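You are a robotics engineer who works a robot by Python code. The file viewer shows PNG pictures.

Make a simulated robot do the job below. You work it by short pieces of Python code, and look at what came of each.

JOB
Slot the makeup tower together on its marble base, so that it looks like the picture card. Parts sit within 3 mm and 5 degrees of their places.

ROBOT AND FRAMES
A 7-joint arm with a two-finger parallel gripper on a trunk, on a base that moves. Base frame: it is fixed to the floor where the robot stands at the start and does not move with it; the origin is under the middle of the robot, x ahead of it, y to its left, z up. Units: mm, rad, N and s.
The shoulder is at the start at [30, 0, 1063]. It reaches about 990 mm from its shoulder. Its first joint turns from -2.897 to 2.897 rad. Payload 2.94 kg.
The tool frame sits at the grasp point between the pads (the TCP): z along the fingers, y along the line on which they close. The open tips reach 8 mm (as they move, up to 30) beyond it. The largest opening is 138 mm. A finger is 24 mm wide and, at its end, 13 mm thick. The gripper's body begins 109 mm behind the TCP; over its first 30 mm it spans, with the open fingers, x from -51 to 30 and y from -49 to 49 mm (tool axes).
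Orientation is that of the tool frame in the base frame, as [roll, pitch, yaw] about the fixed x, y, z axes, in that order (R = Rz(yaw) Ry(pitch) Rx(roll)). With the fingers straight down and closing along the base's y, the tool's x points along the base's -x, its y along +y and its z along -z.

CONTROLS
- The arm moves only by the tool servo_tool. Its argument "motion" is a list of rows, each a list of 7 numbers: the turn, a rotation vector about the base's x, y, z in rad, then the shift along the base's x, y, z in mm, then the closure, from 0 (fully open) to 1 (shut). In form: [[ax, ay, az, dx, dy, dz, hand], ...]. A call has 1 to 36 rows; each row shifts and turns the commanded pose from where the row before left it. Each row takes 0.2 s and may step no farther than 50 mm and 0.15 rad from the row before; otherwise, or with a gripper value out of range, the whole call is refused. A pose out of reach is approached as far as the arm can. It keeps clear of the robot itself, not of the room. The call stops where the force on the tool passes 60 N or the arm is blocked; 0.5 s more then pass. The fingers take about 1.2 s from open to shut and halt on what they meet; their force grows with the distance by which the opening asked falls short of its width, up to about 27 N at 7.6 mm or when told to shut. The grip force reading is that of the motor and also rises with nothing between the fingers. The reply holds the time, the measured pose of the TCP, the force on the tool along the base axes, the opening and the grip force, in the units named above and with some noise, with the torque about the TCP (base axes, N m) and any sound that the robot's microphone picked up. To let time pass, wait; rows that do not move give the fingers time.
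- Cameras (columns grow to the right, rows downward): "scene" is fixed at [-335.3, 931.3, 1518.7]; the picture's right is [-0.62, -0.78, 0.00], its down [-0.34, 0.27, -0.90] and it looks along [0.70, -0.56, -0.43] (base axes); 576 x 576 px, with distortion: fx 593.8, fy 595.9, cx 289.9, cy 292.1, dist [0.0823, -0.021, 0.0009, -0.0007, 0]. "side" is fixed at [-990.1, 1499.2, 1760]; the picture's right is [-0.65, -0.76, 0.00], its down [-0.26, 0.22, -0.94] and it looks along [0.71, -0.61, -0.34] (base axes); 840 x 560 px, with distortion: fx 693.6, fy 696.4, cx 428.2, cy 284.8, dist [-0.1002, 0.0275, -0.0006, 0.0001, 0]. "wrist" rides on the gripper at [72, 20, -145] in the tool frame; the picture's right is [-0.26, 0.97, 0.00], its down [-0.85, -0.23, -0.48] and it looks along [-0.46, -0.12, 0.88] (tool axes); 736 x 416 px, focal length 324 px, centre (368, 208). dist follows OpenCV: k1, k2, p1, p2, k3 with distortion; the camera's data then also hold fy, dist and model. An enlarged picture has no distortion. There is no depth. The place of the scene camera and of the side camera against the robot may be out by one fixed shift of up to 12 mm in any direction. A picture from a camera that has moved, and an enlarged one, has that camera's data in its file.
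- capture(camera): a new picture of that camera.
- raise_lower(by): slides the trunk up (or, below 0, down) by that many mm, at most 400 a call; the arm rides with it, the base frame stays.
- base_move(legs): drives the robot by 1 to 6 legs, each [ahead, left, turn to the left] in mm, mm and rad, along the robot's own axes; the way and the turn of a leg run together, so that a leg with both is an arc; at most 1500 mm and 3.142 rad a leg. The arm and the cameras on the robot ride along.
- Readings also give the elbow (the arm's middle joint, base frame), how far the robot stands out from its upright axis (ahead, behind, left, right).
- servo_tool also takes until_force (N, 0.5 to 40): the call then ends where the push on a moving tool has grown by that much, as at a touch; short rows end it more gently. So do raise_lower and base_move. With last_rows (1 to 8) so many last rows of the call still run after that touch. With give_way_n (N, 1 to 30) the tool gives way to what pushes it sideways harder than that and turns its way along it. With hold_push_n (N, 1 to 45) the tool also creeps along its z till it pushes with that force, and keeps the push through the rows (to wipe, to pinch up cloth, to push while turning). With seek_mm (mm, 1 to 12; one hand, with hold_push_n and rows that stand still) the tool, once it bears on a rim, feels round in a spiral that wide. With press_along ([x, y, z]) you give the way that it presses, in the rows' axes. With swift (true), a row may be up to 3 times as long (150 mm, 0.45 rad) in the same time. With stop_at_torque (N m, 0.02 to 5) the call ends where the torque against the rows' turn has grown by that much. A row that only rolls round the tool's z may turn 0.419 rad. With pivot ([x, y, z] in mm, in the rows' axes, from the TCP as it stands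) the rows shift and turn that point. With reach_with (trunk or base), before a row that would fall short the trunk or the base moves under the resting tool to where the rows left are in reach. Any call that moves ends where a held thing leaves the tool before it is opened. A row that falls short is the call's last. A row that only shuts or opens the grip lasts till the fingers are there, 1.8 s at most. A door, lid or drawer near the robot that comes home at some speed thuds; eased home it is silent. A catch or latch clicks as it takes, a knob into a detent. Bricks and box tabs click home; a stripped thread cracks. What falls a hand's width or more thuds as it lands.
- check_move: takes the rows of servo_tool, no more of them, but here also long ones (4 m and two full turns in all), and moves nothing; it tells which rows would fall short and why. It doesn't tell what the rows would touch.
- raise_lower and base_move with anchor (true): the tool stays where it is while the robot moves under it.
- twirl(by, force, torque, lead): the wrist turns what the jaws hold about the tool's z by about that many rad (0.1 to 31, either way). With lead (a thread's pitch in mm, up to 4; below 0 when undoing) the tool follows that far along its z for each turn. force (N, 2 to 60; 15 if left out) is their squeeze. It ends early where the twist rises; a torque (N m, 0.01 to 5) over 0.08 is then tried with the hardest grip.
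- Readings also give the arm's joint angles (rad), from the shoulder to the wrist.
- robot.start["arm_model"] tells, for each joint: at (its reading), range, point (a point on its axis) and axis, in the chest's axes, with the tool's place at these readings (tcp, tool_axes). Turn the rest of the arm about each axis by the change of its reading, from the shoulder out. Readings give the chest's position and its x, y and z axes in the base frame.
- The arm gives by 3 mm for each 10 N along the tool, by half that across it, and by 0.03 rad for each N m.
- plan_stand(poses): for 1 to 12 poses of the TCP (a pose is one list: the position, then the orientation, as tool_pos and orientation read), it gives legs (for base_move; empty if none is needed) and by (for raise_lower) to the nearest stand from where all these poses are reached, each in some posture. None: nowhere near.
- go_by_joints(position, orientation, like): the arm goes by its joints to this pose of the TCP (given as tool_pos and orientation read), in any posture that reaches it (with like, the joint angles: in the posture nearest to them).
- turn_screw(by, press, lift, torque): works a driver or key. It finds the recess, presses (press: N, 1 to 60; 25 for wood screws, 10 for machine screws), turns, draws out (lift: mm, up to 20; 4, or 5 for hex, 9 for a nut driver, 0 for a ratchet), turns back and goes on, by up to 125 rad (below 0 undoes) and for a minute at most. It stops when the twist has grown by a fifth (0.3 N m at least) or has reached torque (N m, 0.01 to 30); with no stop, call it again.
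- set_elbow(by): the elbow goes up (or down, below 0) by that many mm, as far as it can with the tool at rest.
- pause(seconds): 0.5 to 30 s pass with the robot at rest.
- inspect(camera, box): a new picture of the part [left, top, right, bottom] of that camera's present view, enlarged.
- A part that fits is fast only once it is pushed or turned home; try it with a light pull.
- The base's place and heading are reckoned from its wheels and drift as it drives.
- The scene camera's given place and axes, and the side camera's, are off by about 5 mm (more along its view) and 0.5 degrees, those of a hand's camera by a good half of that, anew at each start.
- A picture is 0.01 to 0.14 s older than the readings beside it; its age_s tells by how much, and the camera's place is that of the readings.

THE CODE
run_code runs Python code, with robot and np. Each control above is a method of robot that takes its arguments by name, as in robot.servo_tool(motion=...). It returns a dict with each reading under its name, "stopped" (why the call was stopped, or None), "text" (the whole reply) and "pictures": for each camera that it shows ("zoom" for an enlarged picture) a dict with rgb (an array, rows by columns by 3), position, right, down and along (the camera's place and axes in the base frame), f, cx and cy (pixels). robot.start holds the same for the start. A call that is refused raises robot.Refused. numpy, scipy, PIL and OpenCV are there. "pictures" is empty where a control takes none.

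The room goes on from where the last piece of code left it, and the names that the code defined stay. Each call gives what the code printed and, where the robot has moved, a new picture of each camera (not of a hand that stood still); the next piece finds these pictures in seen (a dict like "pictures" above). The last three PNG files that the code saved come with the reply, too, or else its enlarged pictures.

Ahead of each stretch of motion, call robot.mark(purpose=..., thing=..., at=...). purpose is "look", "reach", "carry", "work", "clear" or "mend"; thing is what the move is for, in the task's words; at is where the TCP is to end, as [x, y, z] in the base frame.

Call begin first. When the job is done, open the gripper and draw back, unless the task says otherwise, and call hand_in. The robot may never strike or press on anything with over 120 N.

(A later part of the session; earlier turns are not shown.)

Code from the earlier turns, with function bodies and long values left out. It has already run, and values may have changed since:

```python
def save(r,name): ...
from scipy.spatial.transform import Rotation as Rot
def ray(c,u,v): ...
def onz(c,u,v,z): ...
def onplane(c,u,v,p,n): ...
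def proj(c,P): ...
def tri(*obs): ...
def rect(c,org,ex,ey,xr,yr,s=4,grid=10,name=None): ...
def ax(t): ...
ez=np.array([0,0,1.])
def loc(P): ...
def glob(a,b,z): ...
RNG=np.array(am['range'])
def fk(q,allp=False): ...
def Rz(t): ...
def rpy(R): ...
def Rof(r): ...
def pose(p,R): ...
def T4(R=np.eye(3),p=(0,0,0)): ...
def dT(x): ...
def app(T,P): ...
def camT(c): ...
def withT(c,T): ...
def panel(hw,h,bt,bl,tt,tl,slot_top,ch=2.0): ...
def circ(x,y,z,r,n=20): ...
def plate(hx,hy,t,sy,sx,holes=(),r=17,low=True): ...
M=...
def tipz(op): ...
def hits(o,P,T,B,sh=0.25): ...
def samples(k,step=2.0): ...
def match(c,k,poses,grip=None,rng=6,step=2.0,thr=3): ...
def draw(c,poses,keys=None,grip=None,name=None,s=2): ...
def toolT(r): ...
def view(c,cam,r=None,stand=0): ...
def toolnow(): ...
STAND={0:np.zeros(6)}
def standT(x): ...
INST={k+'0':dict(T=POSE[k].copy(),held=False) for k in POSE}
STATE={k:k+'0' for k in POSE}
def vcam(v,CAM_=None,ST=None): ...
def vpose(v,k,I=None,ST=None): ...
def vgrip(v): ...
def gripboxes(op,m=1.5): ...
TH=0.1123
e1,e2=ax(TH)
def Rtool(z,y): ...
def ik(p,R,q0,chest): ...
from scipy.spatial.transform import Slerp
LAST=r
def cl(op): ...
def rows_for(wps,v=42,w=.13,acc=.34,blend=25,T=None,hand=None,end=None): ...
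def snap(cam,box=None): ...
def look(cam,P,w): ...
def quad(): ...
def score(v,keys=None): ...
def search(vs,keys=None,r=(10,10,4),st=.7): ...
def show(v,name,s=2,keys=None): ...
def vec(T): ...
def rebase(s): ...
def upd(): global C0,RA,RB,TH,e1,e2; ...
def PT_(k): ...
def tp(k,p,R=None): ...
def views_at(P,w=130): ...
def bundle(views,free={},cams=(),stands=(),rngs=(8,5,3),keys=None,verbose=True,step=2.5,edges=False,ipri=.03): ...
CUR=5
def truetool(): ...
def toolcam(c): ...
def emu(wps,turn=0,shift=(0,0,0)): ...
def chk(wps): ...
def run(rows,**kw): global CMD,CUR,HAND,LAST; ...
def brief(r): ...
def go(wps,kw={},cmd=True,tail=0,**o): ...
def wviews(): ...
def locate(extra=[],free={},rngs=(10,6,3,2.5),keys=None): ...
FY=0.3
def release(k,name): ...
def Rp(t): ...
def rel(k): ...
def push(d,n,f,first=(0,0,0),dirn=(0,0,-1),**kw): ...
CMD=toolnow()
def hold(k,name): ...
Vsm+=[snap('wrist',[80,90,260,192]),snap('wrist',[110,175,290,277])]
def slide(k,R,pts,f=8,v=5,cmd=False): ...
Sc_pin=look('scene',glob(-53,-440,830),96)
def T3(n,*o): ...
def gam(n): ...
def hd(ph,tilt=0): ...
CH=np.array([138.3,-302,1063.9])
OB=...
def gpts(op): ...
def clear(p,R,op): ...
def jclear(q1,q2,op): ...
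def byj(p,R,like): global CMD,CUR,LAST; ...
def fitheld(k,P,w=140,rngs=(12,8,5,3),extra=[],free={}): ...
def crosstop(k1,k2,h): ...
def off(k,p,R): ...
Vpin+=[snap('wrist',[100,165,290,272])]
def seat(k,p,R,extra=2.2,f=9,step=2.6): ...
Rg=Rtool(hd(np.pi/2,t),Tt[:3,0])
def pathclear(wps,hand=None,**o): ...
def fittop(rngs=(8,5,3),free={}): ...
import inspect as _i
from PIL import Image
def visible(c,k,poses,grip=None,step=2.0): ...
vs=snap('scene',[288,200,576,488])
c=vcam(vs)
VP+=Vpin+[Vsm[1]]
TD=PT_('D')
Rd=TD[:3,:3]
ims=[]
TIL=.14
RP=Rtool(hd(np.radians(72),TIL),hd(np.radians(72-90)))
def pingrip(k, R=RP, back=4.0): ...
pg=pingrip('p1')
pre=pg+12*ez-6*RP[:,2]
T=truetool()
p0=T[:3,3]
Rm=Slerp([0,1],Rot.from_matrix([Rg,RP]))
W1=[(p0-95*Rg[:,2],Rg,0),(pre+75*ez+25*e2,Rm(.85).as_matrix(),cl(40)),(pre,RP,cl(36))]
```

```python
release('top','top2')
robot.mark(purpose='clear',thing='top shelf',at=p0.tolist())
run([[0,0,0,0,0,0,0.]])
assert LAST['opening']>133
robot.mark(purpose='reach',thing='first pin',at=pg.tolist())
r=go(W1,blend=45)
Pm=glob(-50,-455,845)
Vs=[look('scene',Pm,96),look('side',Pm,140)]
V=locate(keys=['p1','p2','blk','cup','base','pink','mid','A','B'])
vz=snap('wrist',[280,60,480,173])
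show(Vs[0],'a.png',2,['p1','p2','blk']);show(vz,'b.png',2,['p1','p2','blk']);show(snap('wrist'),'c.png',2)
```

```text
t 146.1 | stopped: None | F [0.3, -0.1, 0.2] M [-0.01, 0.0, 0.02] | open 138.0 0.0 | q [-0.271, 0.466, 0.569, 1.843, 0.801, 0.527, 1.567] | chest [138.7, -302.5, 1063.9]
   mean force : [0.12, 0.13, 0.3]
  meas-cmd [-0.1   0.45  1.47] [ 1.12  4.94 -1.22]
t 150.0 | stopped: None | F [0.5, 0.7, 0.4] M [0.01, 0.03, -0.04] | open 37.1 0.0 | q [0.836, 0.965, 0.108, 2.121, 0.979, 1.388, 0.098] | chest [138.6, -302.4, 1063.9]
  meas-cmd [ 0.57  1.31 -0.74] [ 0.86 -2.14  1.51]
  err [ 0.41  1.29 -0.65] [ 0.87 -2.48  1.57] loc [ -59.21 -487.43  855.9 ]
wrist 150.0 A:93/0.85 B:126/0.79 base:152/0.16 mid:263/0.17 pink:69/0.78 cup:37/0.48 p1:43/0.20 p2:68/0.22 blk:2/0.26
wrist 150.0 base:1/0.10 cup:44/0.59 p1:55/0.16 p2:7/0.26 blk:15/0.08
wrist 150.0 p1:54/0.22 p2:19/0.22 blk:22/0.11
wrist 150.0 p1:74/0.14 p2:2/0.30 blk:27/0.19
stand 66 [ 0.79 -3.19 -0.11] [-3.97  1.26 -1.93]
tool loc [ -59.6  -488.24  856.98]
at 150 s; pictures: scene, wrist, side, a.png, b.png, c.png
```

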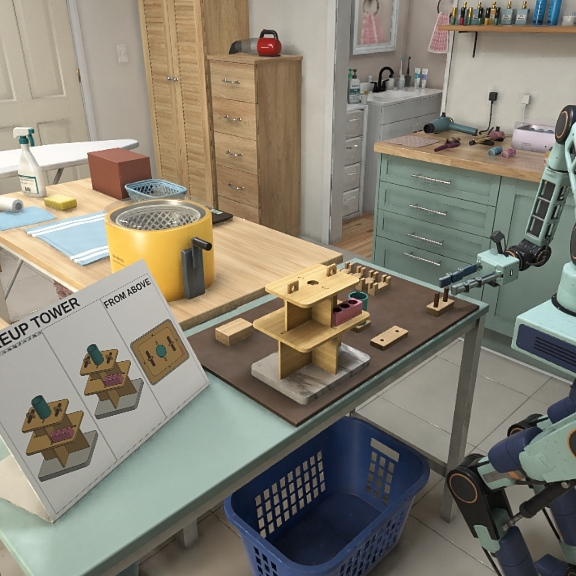

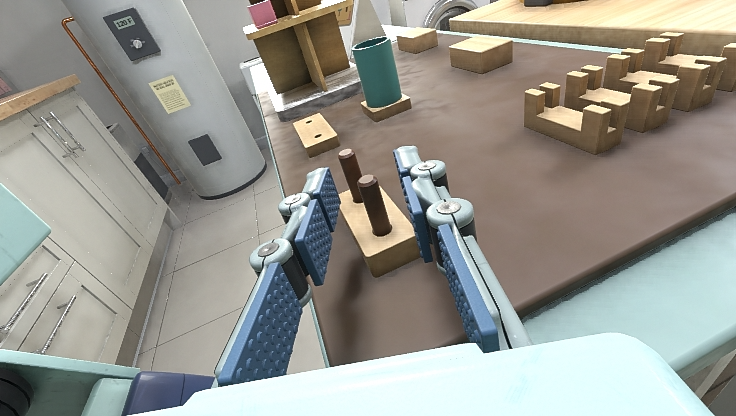

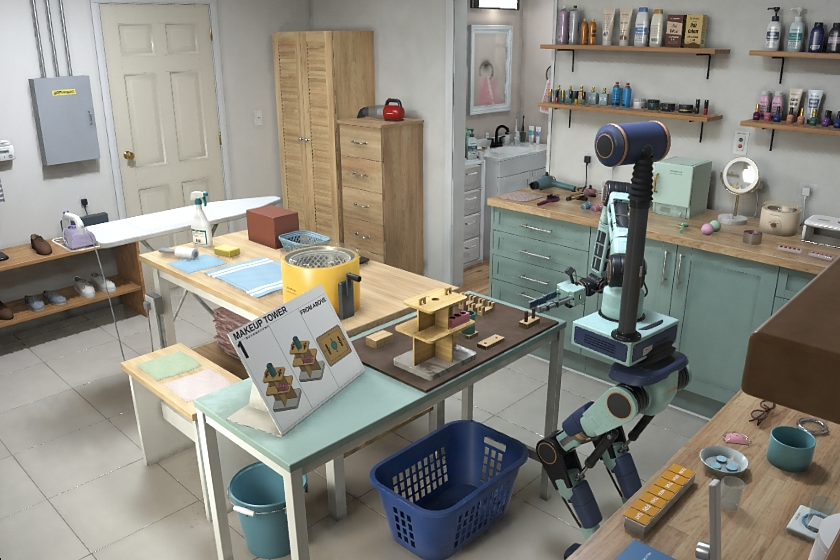

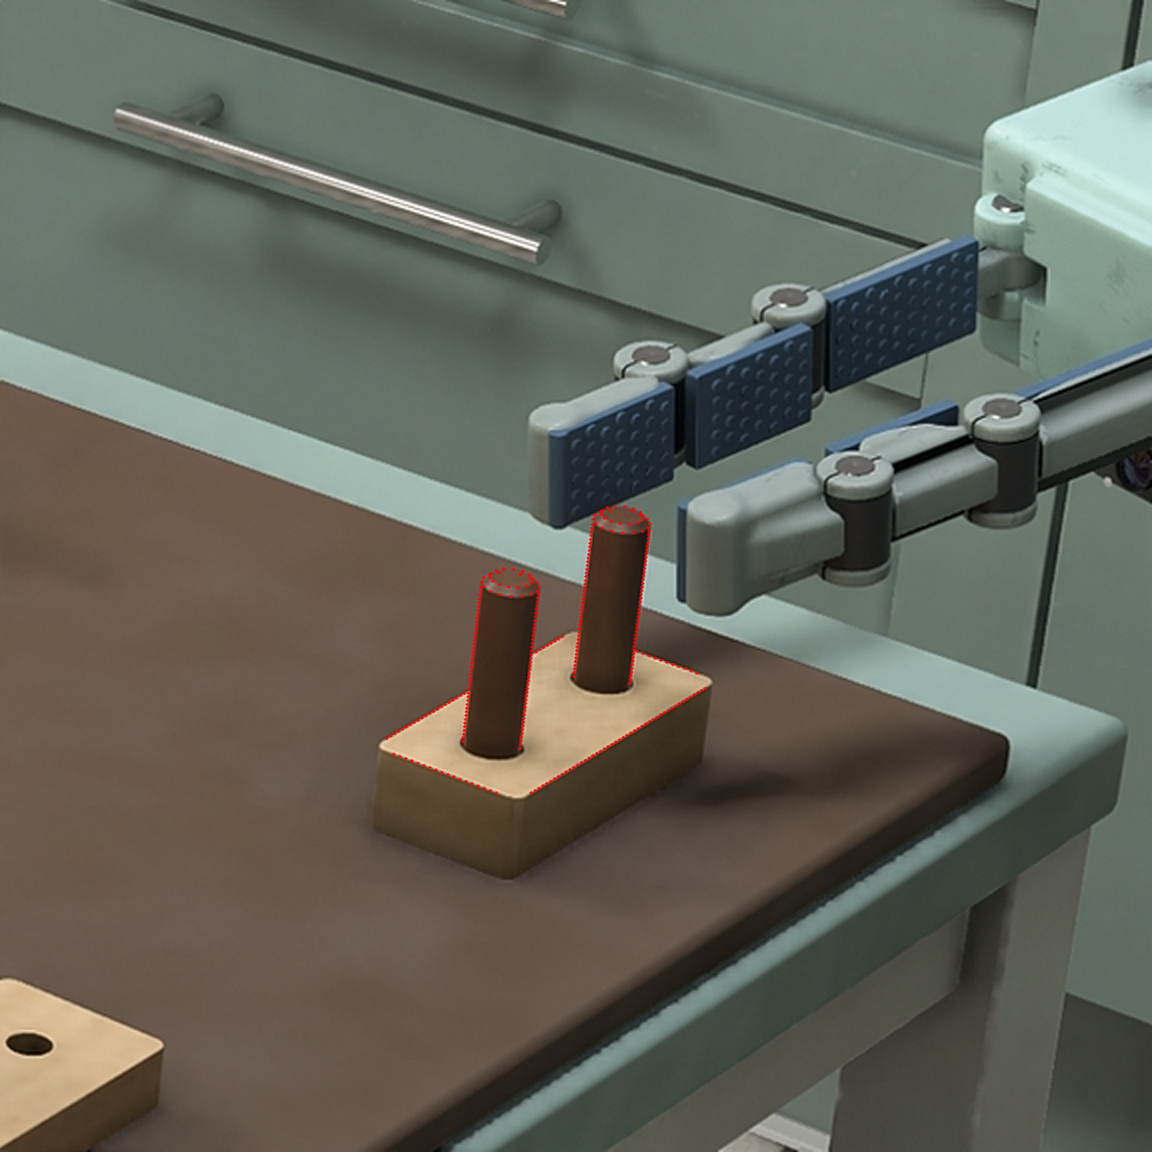

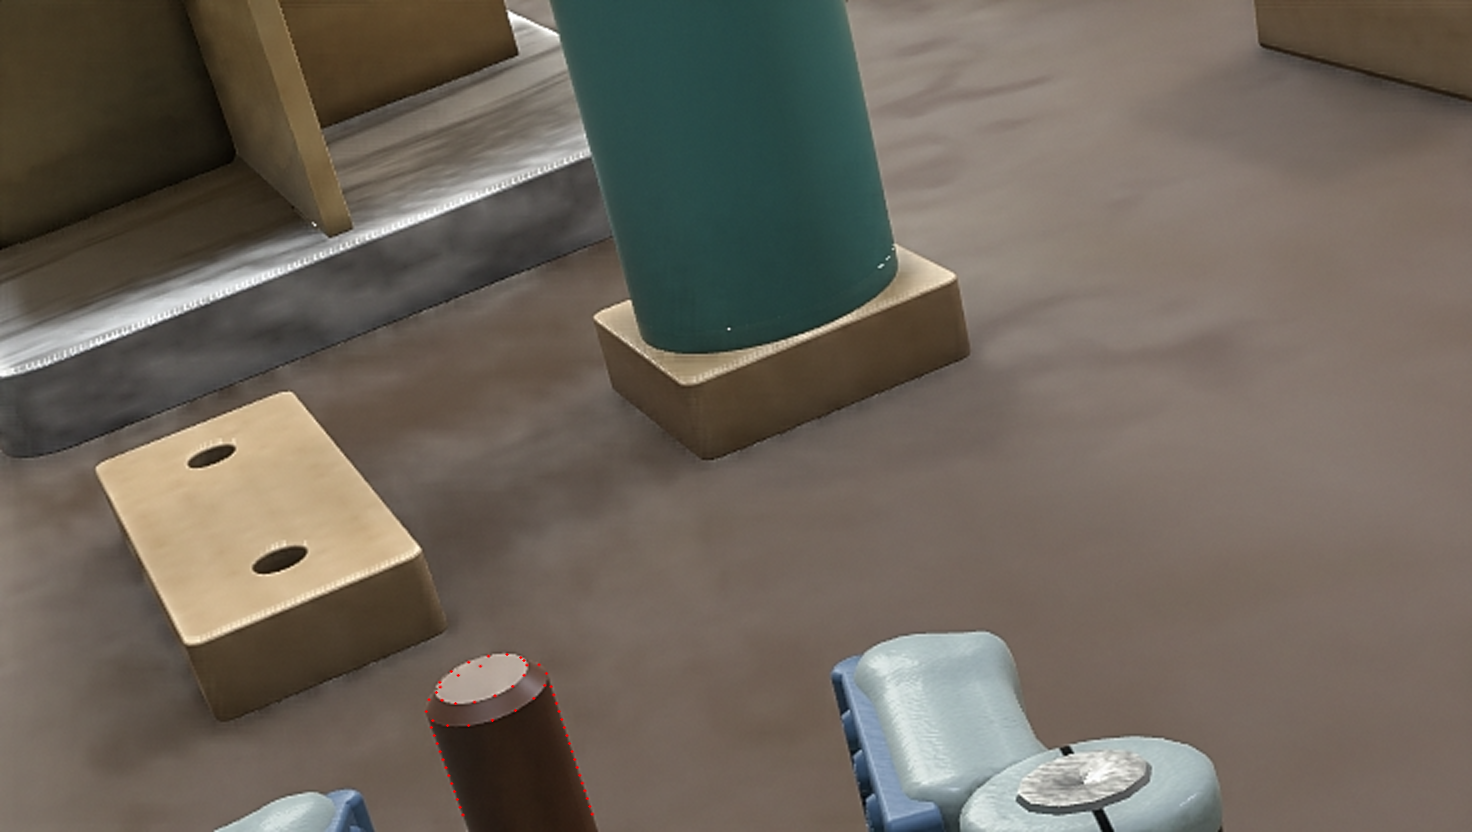

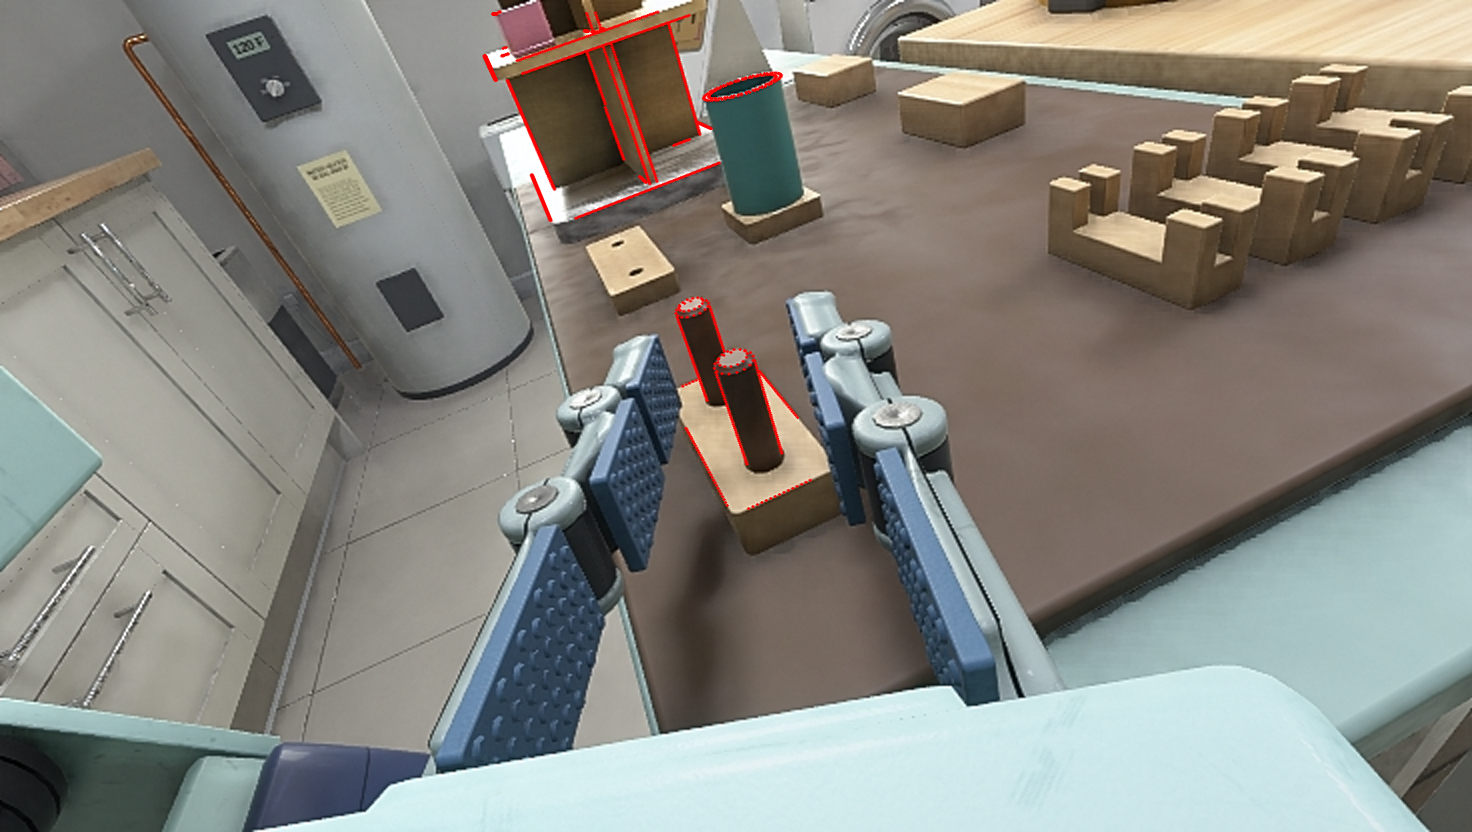

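```python
def tips(views,op=None,name='a.png'):
    T=truetool();op=op or LAST['opening'];ims=[]
    for v,s in views:
        rect(vcam(v),app(T,np.array([[0,FY+s*op/2,0]]))[0],T[:3,2],T[:3,0],(-10,38),(-20,20),s=14,grid=5,name='/tmp/t.png');ims.append(np.array(Image.open('/tmp/t.png')))
    Image.fromarray(np.vstack([np.hstack(ims[i:i+2]) for i in range(0,len(ims),2)])).save(name)
vw=snap('wrist',[270,125,470,238])
tips([(Vs[0],1),(Vs[1],1),(vw,-1),(Vs[0],-1)])
print(np.linalg.inv(truetool())@PT_('p1'))
```

```text
[[  0.04   0.14   0.99 -30.6 ]
 [  0.95  -0.31   0.     0.23]
 [  0.31   0.94  -0.14  33.69]
 [  0.     0.     0.     1.  ]]
at 150 s; pictures: t.png, a.png
```

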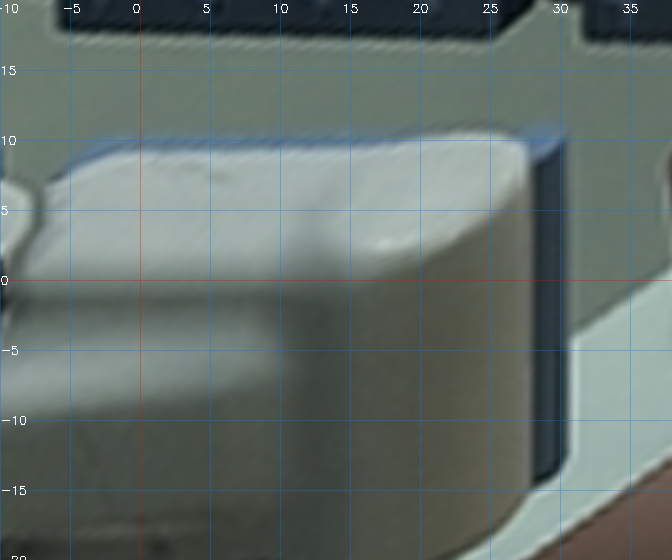

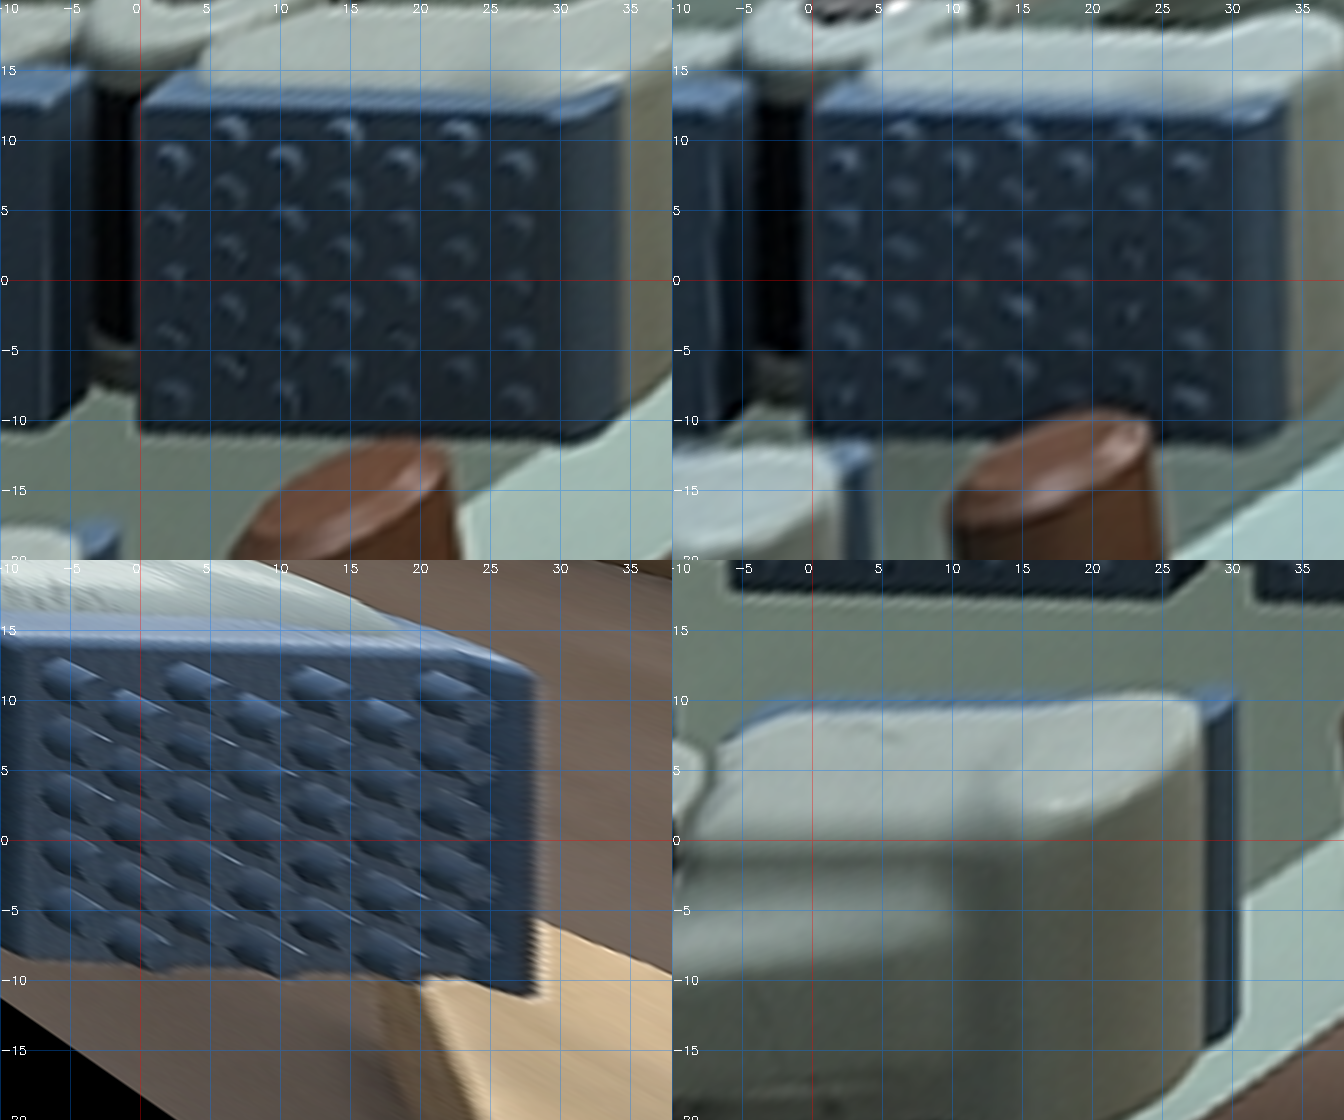

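```python
pg=pingrip('p1',back=4.0)
robot.mark(purpose='reach',thing='first pin',at=pg.tolist())
rows=rows_for([(pg,RP,cl(26))],T=truetool(),v=14)+[[0,0,0,0,0,0,1.]]
r=run(rows)
Vs=[look('scene',Pm,96),look('side',Pm,140)]
V=locate(keys=['p2','blk','cup','base','pink','mid','A','B'])
hold('p1','p1_1')
def pinrel(k):
    T=INST[STATE[k]]['T'];ax=T[:3,2];c=T[:3,3];print('pin in tool: centre',c,'axis',ax,'top',c+30*ax)
    for x in(12,-12):
        d=np.array([x,c[1],tipz(LAST['opening'])+.4])-c;n=d-ax*(d@ax);print(' corner',x,'beyond axis',round(n[2],2),'along',round(d@ax,2))
vw=snap('wrist',[270,125,470,238]);Vs=[look('scene',Pm,96),look('side',Pm,140),vw]
bundle(Vs,{'p1_1':range(5)},keys=['p1'],rngs=(8,5,3),ipri=.1);pinrel('p1');rel('p1')
show(Vs[0],'a.png',2,['p1','p2','blk']);show(vw,'b.png',2,['p1','p2','blk']);tips([(Vs[0],1),(Vs[0],-1)],name='c.png')
```

```text
t 151.4 | stopped: None | F [1.0, 0.2, -0.5] M [0.01, -0.03, -0.02] | open 12.0 26.4 | q [0.831, 1.009, 0.113, 2.108, 0.99, 1.368, 0.077] | chest [138.8, -302.4, 1063.9]
  meas-cmd [ 0.67 -1.25 -1.49] [ 1.75  1.31 -0.51]
wrist 151.4 A:95/0.78 B:128/0.82 base:150/0.20 mid:205/0.23 cup:40/0.51 p2:48/0.18
wrist 151.4 cup:40/0.51
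wrist 151.4 
wrist 151.4 
stand 67 [ 0.05 -0.75  0.15] [-4.06 -0.84 -0.75]
tool loc [ -58.26 -483.27  843.02]
scene 151.4 p1:44/0.19
side 151.4 p1:42/0.34
wrist 151.4 p1:21/0.36
p1_1 [-17.33   0.04  26.24] [1559.9  1134.58 1350.28] 
pin in tool: centre [-17.33   0.04  26.24] axis [ 0.99  0.   -0.14] top [12.36  0.1  21.9 ]
 corner 12 beyond axis 6.19 along 28.72
 corner -12 beyond axis 2.75 along 4.98
p1 at [ -50.95 -460.86   13.1 ] rot mrad (about a,b,z) [ 6.75  1.64 -0.01]
at 151 s; pictures: scene, wrist, side, b.png, t.png, c.png
```

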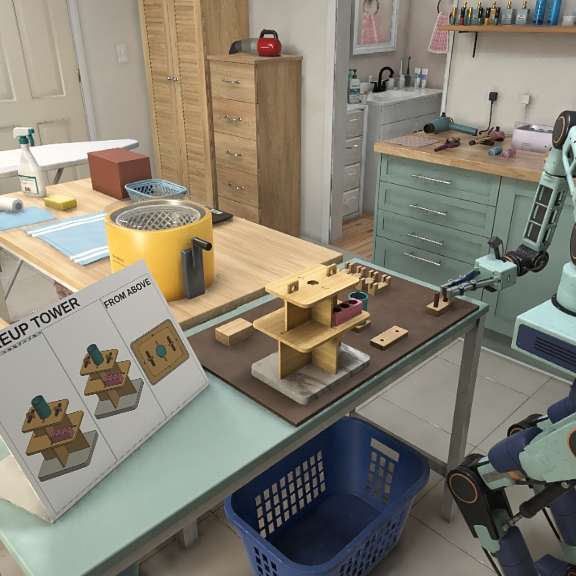

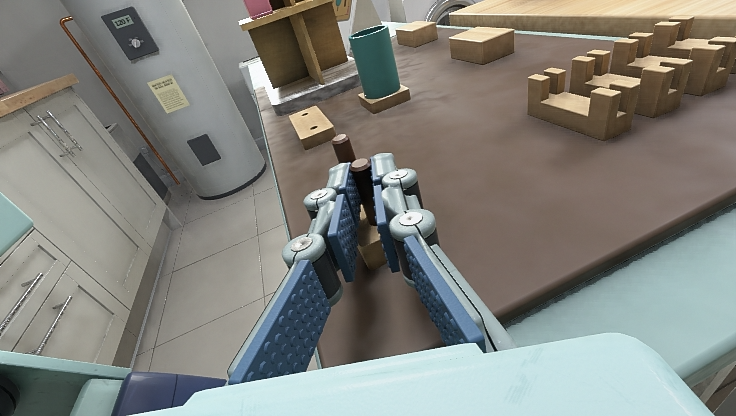

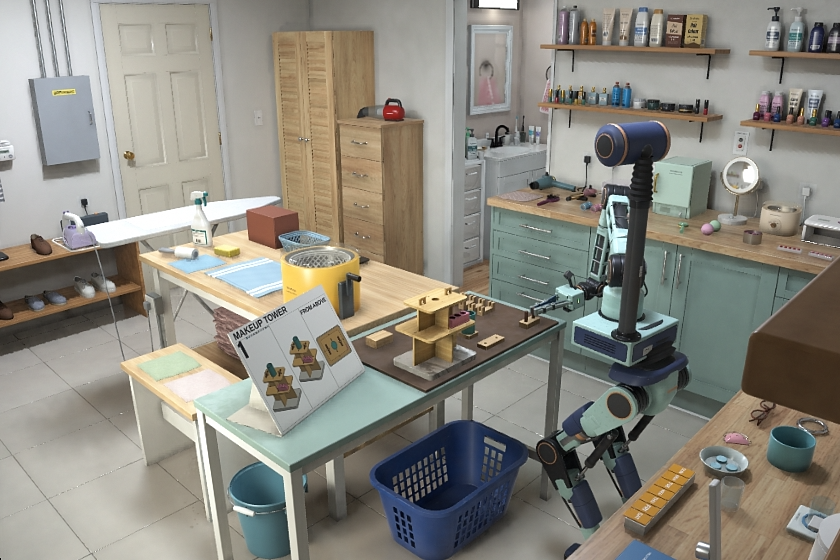

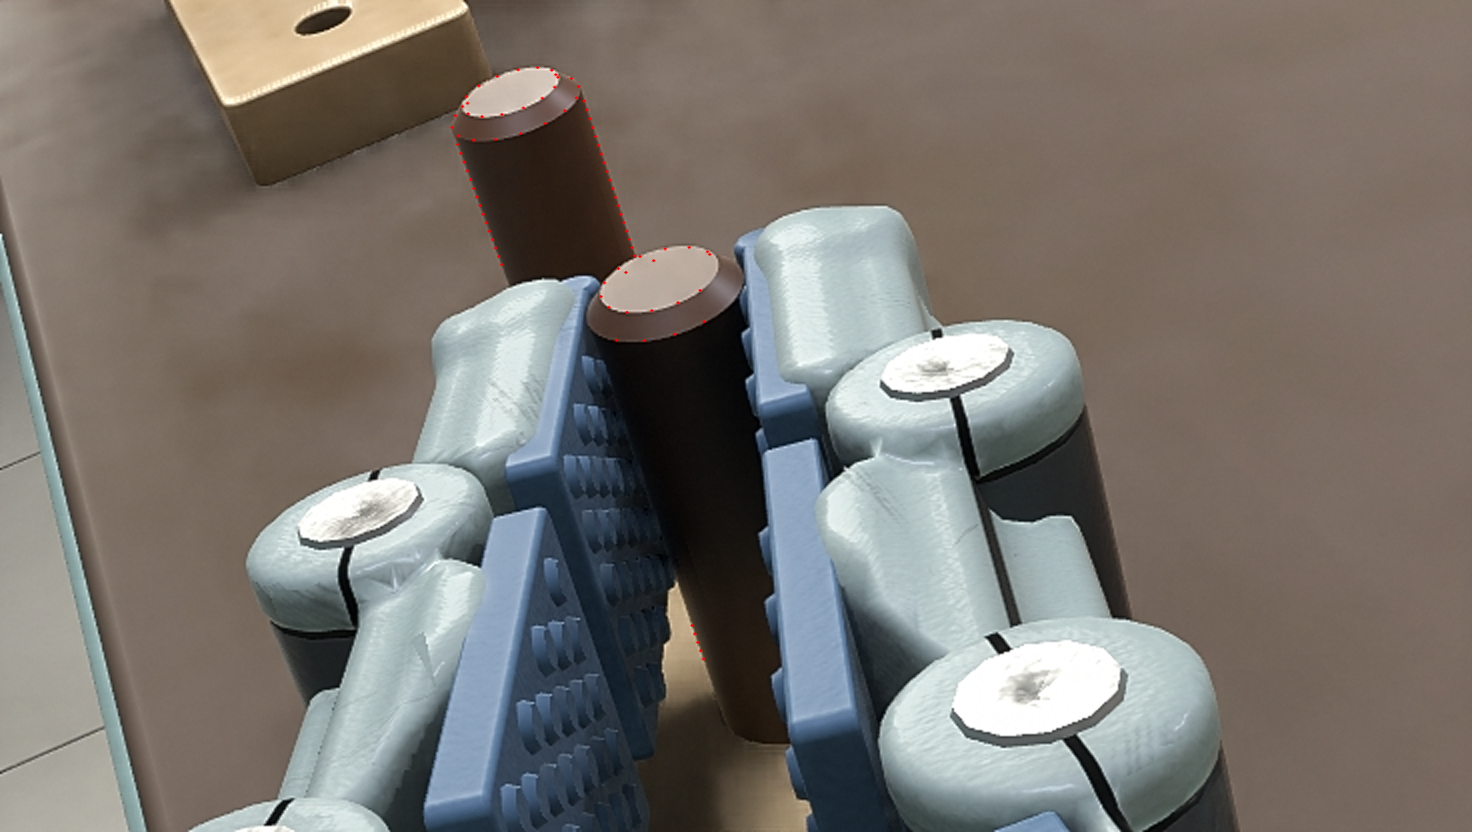

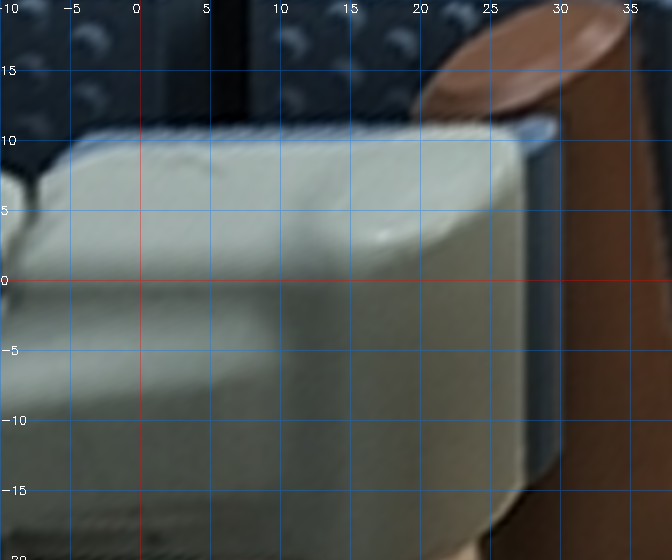

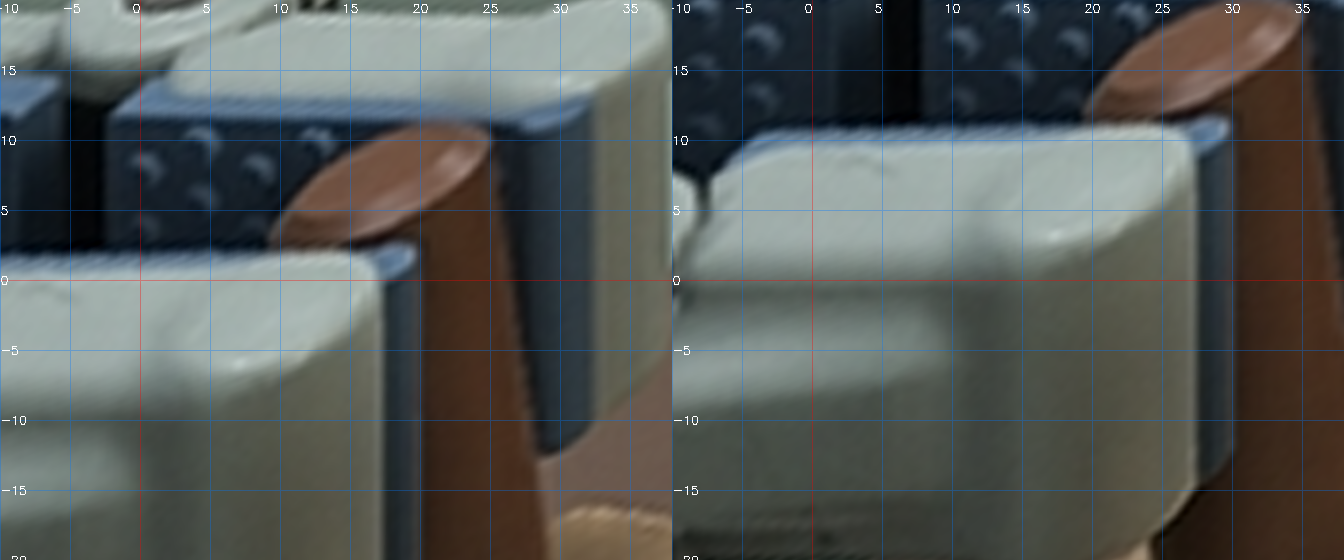

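```python
def holeP(b): return app(PT_('D'),np.array([[0,b,90.15]]))[0]
def pinpose(k,b,s,up=0,dip=.035):
    # tool pose with the pin's centre s mm along its axis from the hole's centre
    Rd=PT_('D')[:3,:3];n=Rd[:,0]*[1,1,0];n/=np.linalg.norm(n);d=n*np.cos(dip)-ez*np.sin(dip)
    Th=INST[STATE[k]]['T'];R=Rtool(-d,np.cross(ez,n))@Rtool(Th[:3,2],[0,1,0]).T
    return holeP(b)+s*d+up*ez-R@Th[:3,3],R
def carrypath(k,b):
    T=truetool();p0,R0=T[:3,3],T[:3,:3];pe,Re=pinpose(k,b,-40,2.5);S=Slerp([0,1],Rot.from_matrix([R0,Re]))
    return [(p0+60*ez,R0),(glob(-72,-380,985),S(.3).as_matrix()),(glob(-66,-170 if b>0 else -190,1075),S(.7 if b>0 else .75).as_matrix()),(pe+32*ez-6*e1,Re),(pe,Re)]
W2=carrypath('p1',58)
print(chk(W2));print(pathclear(W2,hand=cl(12),blend=30))
def heldclear(k,wps,**o):
    T=truetool();p,R=T[:3,3],T[:3,:3];out=[];Q=app(INST[STATE[k]]['T'],np.c_[np.zeros((13,2)),np.linspace(-30,30,13)]);q=np.array(LAST['joint angles']);qs=[]
    for w in rows_for(wps,T=T,**o):
        p=p+w[3:6];R=Rot.from_rotvec(w[:3]).as_matrix()@R;L=np.array([loc(x) for x in Q@R.T+p]);q,_=ik(p,R,q,CH)
        d={kk:int(np.linalg.norm(np.maximum(0,np.maximum(np.array(lo)-L,L-np.array(hi))),axis=1).min()) for kk,(lo,hi) in OB.items()}
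        print(L[0].round(1),min(d.items(),key=lambda x:x[1]),q)
heldclear('p1',W2,blend=30)
```

```text
every row is in reach
[('pins', 0), ('pins', 6), ('pins', 34), ('pins', 50), ('pins', 63), ('pins', 77), ('pins', 94), ('pins', 111), ('pins', 130), ('cup', 147), ('cup', 148), ('top', 148), ('top', 122), ('top', 100), ('top', 81), ('top', 61), ('top', 45), ('top', 38), ('top', 38), ('top', 38), ('top', 31), ('top', 15), ('top', 6)]
[ -51.  -460.7  801.9] ('pins', 0) [0.83 0.98 0.11 2.12 0.99 1.38 0.09]
[ -51.  -460.6  825.4] ('pins', 0) [0.83 0.91 0.12 2.15 0.99 1.4  0.12]
[ -51.5 -455.4  853.8] ('pins', 0) [0.82 0.81 0.13 2.19 0.98 1.41 0.15]
[ -52.6 -440.8  869.9] ('pins', 15) [0.79 0.71 0.16 2.22 0.96 1.38 0.14]
[ -53.5 -425.   884.3] ('pins', 30) [0.74 0.62 0.19 2.25 0.94 1.35 0.13]
[ -54.1 -409.2  899.1] ('pins', 45) [0.7  0.52 0.22 2.27 0.93 1.33 0.14]
[ -54.4 -393.1  914.3] ('pins', 62) [0.66 0.42 0.26 2.29 0.91 1.31 0.15]
[ -54.1 -375.7  929.5] ('pins', 82) [0.61 0.32 0.29 2.29 0.89 1.28 0.17]
[ -51.5 -351.8  943.4] ('pins', 106) [0.54 0.23 0.35 2.29 0.88 1.25 0.21]
[ -47.8 -325.   957. ] ('pins', 132) [0.48 0.16 0.4  2.27 0.87 1.21 0.27]
[ -44.1 -297.9  970.8] ('cup', 128) [0.41 0.1  0.46 2.23 0.84 1.18 0.33]
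[ -40.3 -270.4  985.1] ('cup', 128) [0.34 0.06 0.52 2.18 0.79 1.15 0.42]
[ -36.5 -242.5  999.5] ('cup', 137) [0.27 0.04 0.58 2.11 0.71 1.12 0.52]
[ -32.7 -214.2 1014.3] ('top', 115) [0.2  0.04 0.64 2.03 0.61 1.1  0.63]
[ -29.  -184.9 1028.5] ('top', 95) [0.11 0.07 0.7  1.93 0.47 1.09 0.76]
[ -26.  -148.7 1035.2] ('top', 69) [-0.02  0.14  0.73  1.83  0.3   1.08  0.92]
[ -23.4 -107.6 1036.5] ('top', 41) [-0.19  0.24  0.74  1.71  0.1   1.09  1.07]
[ -21.   -66.1 1038. ] ('tabs', 22) [-0.37  0.35  0.72  1.57 -0.08  1.15  1.2 ]
[ -18.9  -24.3 1039.4] ('tabs', 22) [-0.55  0.46  0.68  1.4  -0.24  1.25  1.27]
[ -17.    18.  1040.9] ('tabs', 22) [-0.73  0.59  0.64  1.21 -0.37  1.37  1.29]
[ -14.5   49.6 1035. ] ('tabs', 15) [-0.85  0.69  0.6   1.04 -0.46  1.46  1.28]
[ -11.2   57.3 1019.4] ('tabs', 7) [-0.87  0.73  0.59  1.03 -0.49  1.45  1.27]
[  -9.5   57.8 1010.3] ('tabs', 5) [-0.87  0.73  0.59  1.04 -0.49  1.43  1.28]
at 151 s; pictures: scene, wrist, side
```

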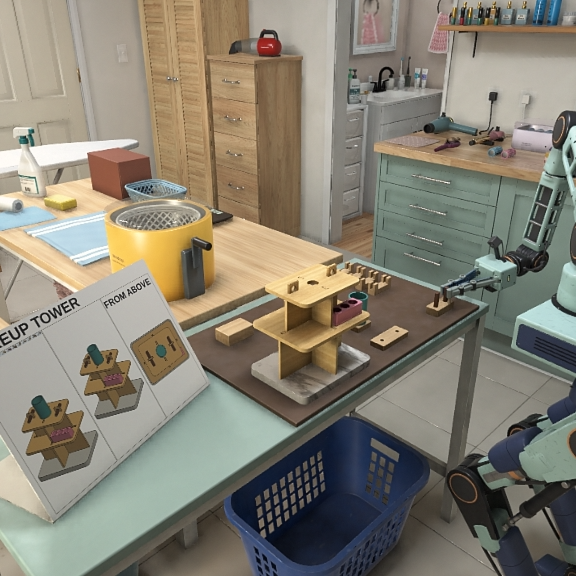

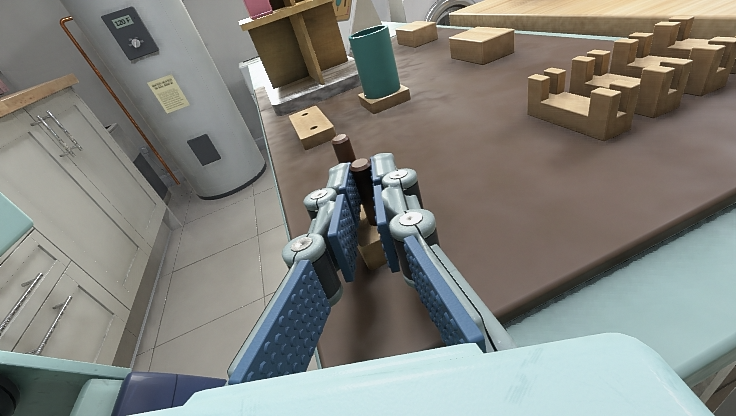

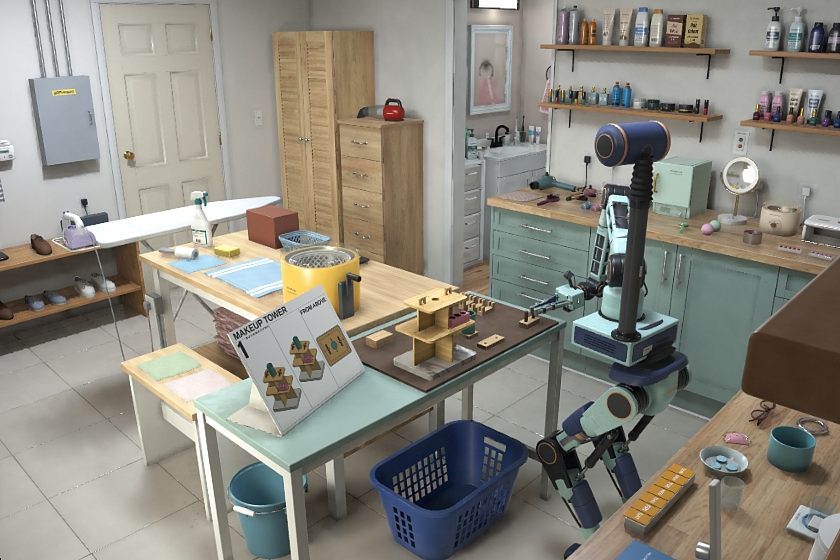

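```python
def carrypath(k,b):
    T=truetool();p0,R0=T[:3,3],T[:3,:3];pe,Re=pinpose(k,b,-40,2.5);S=Slerp([0,1],Rot.from_matrix([R0,Re]))
    if b>0:return [(p0+60*ez,R0),(glob(-25,-375,975),S(.28).as_matrix()),(glob(-8,-190,1072),S(.66).as_matrix()),(pe+36*ez-5*e1-10*e2,Re),(pe,Re)]
W2=carrypath('p1',58)
heldclear('p1',W2,blend=30);pc=pathclear(W2,hand=cl(12),blend=30);print(pc)
rows=rows_for(W2,T=truetool(),blend=30);txt=robot.check_move(motion=rows)['text'][:300];print(txt)
```

```text
[ -51.  -460.7  801.9] ('pins', 0) [0.83 0.98 0.11 2.12 0.99 1.38 0.09]
[ -51.  -460.6  825.3] ('pins', 0) [0.83 0.91 0.12 2.15 0.99 1.4  0.12]
[ -48.4 -454.6  853.3] ('pins', 0) [0.82 0.81 0.13 2.19 0.99 1.41 0.15]
[ -41.1 -438.   868.7] ('pins', 14) [0.77 0.73 0.17 2.2  0.98 1.38 0.16]
[ -32.9 -419.9  882.1] ('pins', 29) [0.71 0.64 0.21 2.21 0.97 1.34 0.16]
[ -24.4 -401.8  896. ] ('pins', 46) [0.66 0.56 0.24 2.21 0.96 1.31 0.18]
[ -15.6 -383.5  910.2] ('pins', 67) [0.6  0.48 0.28 2.19 0.95 1.28 0.21]
[  -7.8 -363.3  924.7] ('pins', 91) [0.54 0.41 0.32 2.17 0.92 1.25 0.24]
[  -2.3 -339.5  939.5] ('cup', 117) [0.47 0.34 0.36 2.15 0.9  1.21 0.29]
[   3.  -315.   954.7] ('cup', 107) [0.4  0.28 0.4  2.12 0.86 1.18 0.35]
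[   8.3 -290.   970.2] ('cup', 105) [0.33 0.23 0.44 2.07 0.8  1.15 0.42]
[  13.8 -264.8  986. ] ('cup', 111) [0.26 0.2  0.48 2.01 0.73 1.13 0.5 ]
[  19.2 -239.1 1002.2] ('cup', 125) [0.18 0.19 0.51 1.93 0.63 1.12 0.59]
[  24.6 -213.  1018.5] ('top', 115) [0.09 0.2  0.54 1.85 0.52 1.12 0.69]
[  25.4 -182.  1029.5] ('top', 93) [-0.02  0.22  0.57  1.76  0.39  1.11  0.8 ]
[  19.6 -143.9 1032.9] ('top', 64) [-0.15  0.25  0.59  1.69  0.25  1.11  0.92]
[  13.  -104.8 1035.6] ('tabs', 33) [-0.3   0.31  0.59  1.6   0.09  1.13  1.03]
[   6.1  -65.3 1038.4] ('tabs', 15) [-0.46  0.38  0.58  1.49 -0.06  1.18  1.13]
[  -1.   -25.3 1041.2] ('tabs', 18) [-0.62  0.47  0.56  1.35 -0.2   1.27  1.2 ]
[  -8.3   15.  1044. ] ('tabs', 21) [-0.78  0.57  0.54  1.18 -0.32  1.38  1.24]
[ -12.1   45.  1036.4] ('tabs', 15) [-0.88  0.67  0.51  1.05 -0.4   1.45  1.24]
[ -10.8   55.2 1019.5] ('tabs', 6) [-0.91  0.71  0.5   1.04 -0.42  1.43  1.24]
[  -9.5   57.8 1010.3] ('tabs', 5) [-0.91  0.72  0.5   1.04 -0.43  1.42  1.24]
[('pins', 0), ('pins', 6), ('pins', 34), ('pins', 47), ('pins', 58), ('pins', 72), ('pins', 89), ('pins', 106), ('cup', 126), ('cup', 123), ('cup', 126), ('cup', 132), ('top', 120), ('top', 101), ('tabs', 80), ('tabs', 50), ('tabs', 27), ('tabs', 30), ('tabs', 37), ('top', 41), ('top', 32), ('top', 15), ('top', 6)]
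every row is in reach
at 151 s; pictures: scene, wrist, side
```

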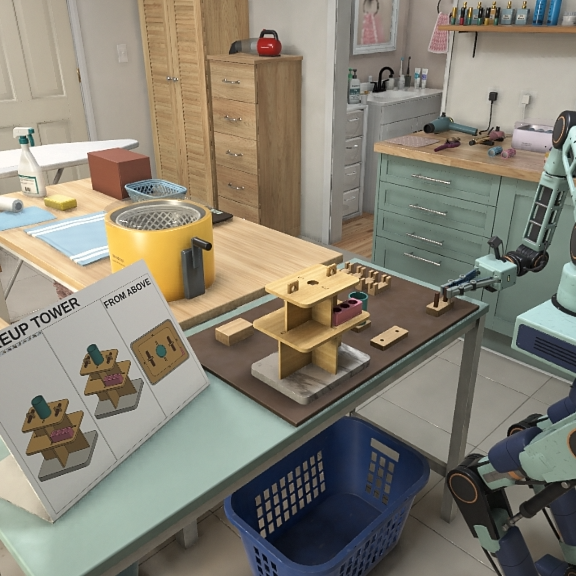

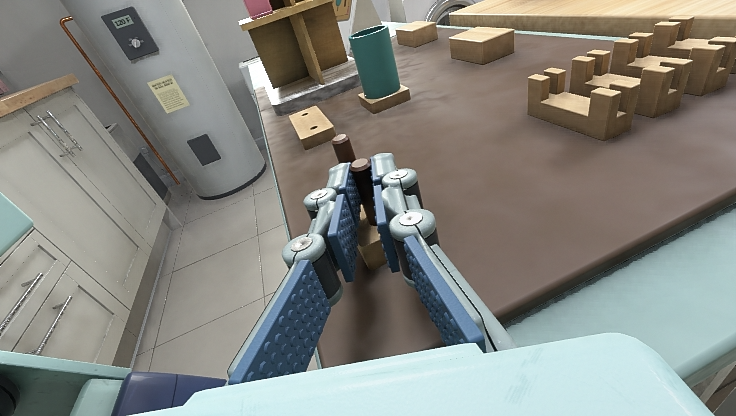

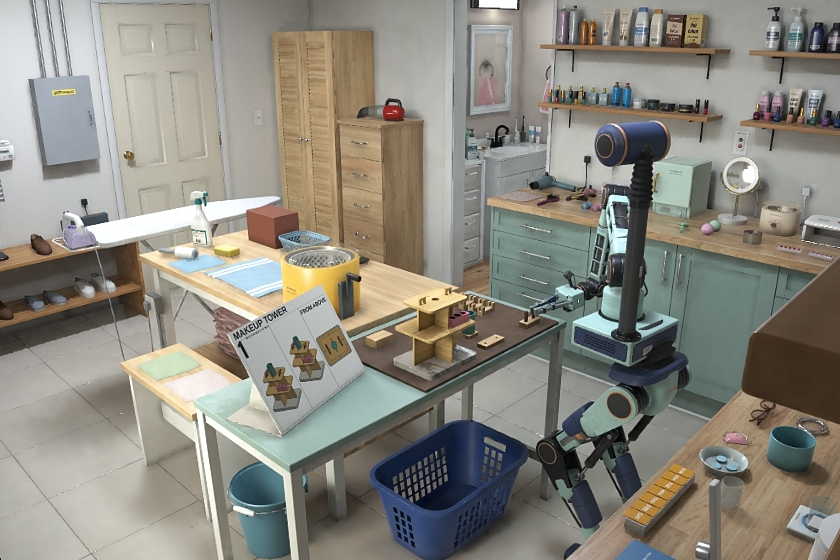

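```python
def via(n,p,R):
    X=standT(STAND[CUR])@np.linalg.inv(standT(STAND[n]))@T4(R,p);return X[:3,3],X[:3,:3]
def carrypath(k,b,n):
    T=truetool();p0,R0=T[:3,3],T[:3,:3];pe,Re=via(n,*pinpose(k,b,-42,3));S=Slerp([0,1],Rot.from_matrix([R0,Re]))
    Tc=standT(STAND[CUR])@CMD
    if b>0:return [(Tc[:3,3]+62*ez,Tc[:3,:3]),(glob(-25,-375,980),S(.28).as_matrix()),(glob(-8,-190,1088),S(.66).as_matrix()),(pe+40*ez-5*e1-10*e2,Re),(pe,Re)]
    return [(Tc[:3,3]+45*ez,Tc[:3,:3]),(glob(-20,-345,965),S(.3).as_matrix()),(glob(-5,-205,1070),S(.68).as_matrix()),(pe+48*ez-4*e1-12*e2,Re),(pe,Re)]
ST_PIN=CUR
W2=carrypath('p1',58,64);print(W2[-1][0]-pinpose('p1',58,-42,3)[0])
robot.mark(purpose='carry',thing='first pin',at=pinpose('p1',58,0)[0].tolist())
r=go(W2,blend=30,acc=.26,end=.24)
STAND[CUR]=STAND[64].copy()
TK=['top','D','C','mid','pink','base','A','B']
def fitpin(k,b,rngs=(10,6,4,3),dofs=range(5)):
    P=holeP(b)-18*e1
    V=locate(keys=TK)
    Vs=[look('scene',P,96),look('side',P,140),snap('wrist',[270,130,480,249])]
    bundle(Vs,{STATE[k]:dofs},keys=[k],rngs=rngs,ipri=.1);pinrel(k)
    T=truetool()@INST[STATE[k]]['T'];Rd=Rz(TH-.006)
    for nm,z in(('nose',-30),('centre',0),('tail',30)):print(nm,Rd.T@(app(T,np.array([[0,0,z]]))[0]-holeP(b)))
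    im=show(Vs[0],None,3,[k]);Image.fromarray(im[350:1350,350:1500]).save('a.png');show(Vs[2],'b.png',2,[k,'D'])
    return Vs
Vs=fitpin('p1',58)
```

```text
[-0.63  2.18 -1.  ]
t 156.6 | stopped: None | F [0.8, -0.5, 0.3] M [-0.03, 0.01, -0.02] | open 12.0 27.2 | q [-0.904, 0.73, 0.518, 1.031, -0.436, 1.428, 1.253] | chest [138.7, -302.4, 1063.9]
  meas-cmd [ 0.15 -2.51  0.13] [ 1.7   7.49 -0.35]
  err [ 0.39 -1.69 -2.1 ] [-3.57 10.34 -2.73] loc [ -61.76   58.49 1032.98]
wrist 156.6 B:50/0.09 C:44/0.14 base:77/0.16 mid:148/0.22 top:67/0.17 pink:76/0.19
wrist 156.6 base:21/0.34 mid:68/0.10
wrist 156.6 C:11/0.07 D:28/0.56 mid:2/0.07 top:120/0.12 pink:51/0.14
wrist 156.6 D:7/0.90 mid:29/0.05 top:9/0.15
stand 68 [-0.04  0.35 -0.2 ] [2.54 0.84 0.78]
tool loc [ -61.98   58.15 1034.61]
scene 156.6 p1:43/0.35
side 156.6 p1:52/0.32
wrist 156.6 p1:20/0.22
p1_1 [-16.78   0.35  25.02] [1559.47 1129.09 1347.8 ] 
pin in tool: centre [-16.78   0.35  25.02] axis [ 0.99 -0.   -0.14] top [12.91  0.26 20.74]
 corner 12 beyond axis 7.26 along 28.02
 corner -12 beyond axis 3.86 along 4.27
nose [-13.34   0.56   2.6 ]
centre [-43.31   0.45   3.93]
tail [-73.28   0.35   5.26]
at 157 s; pictures: scene, wrist, side, a.png, b.png
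```

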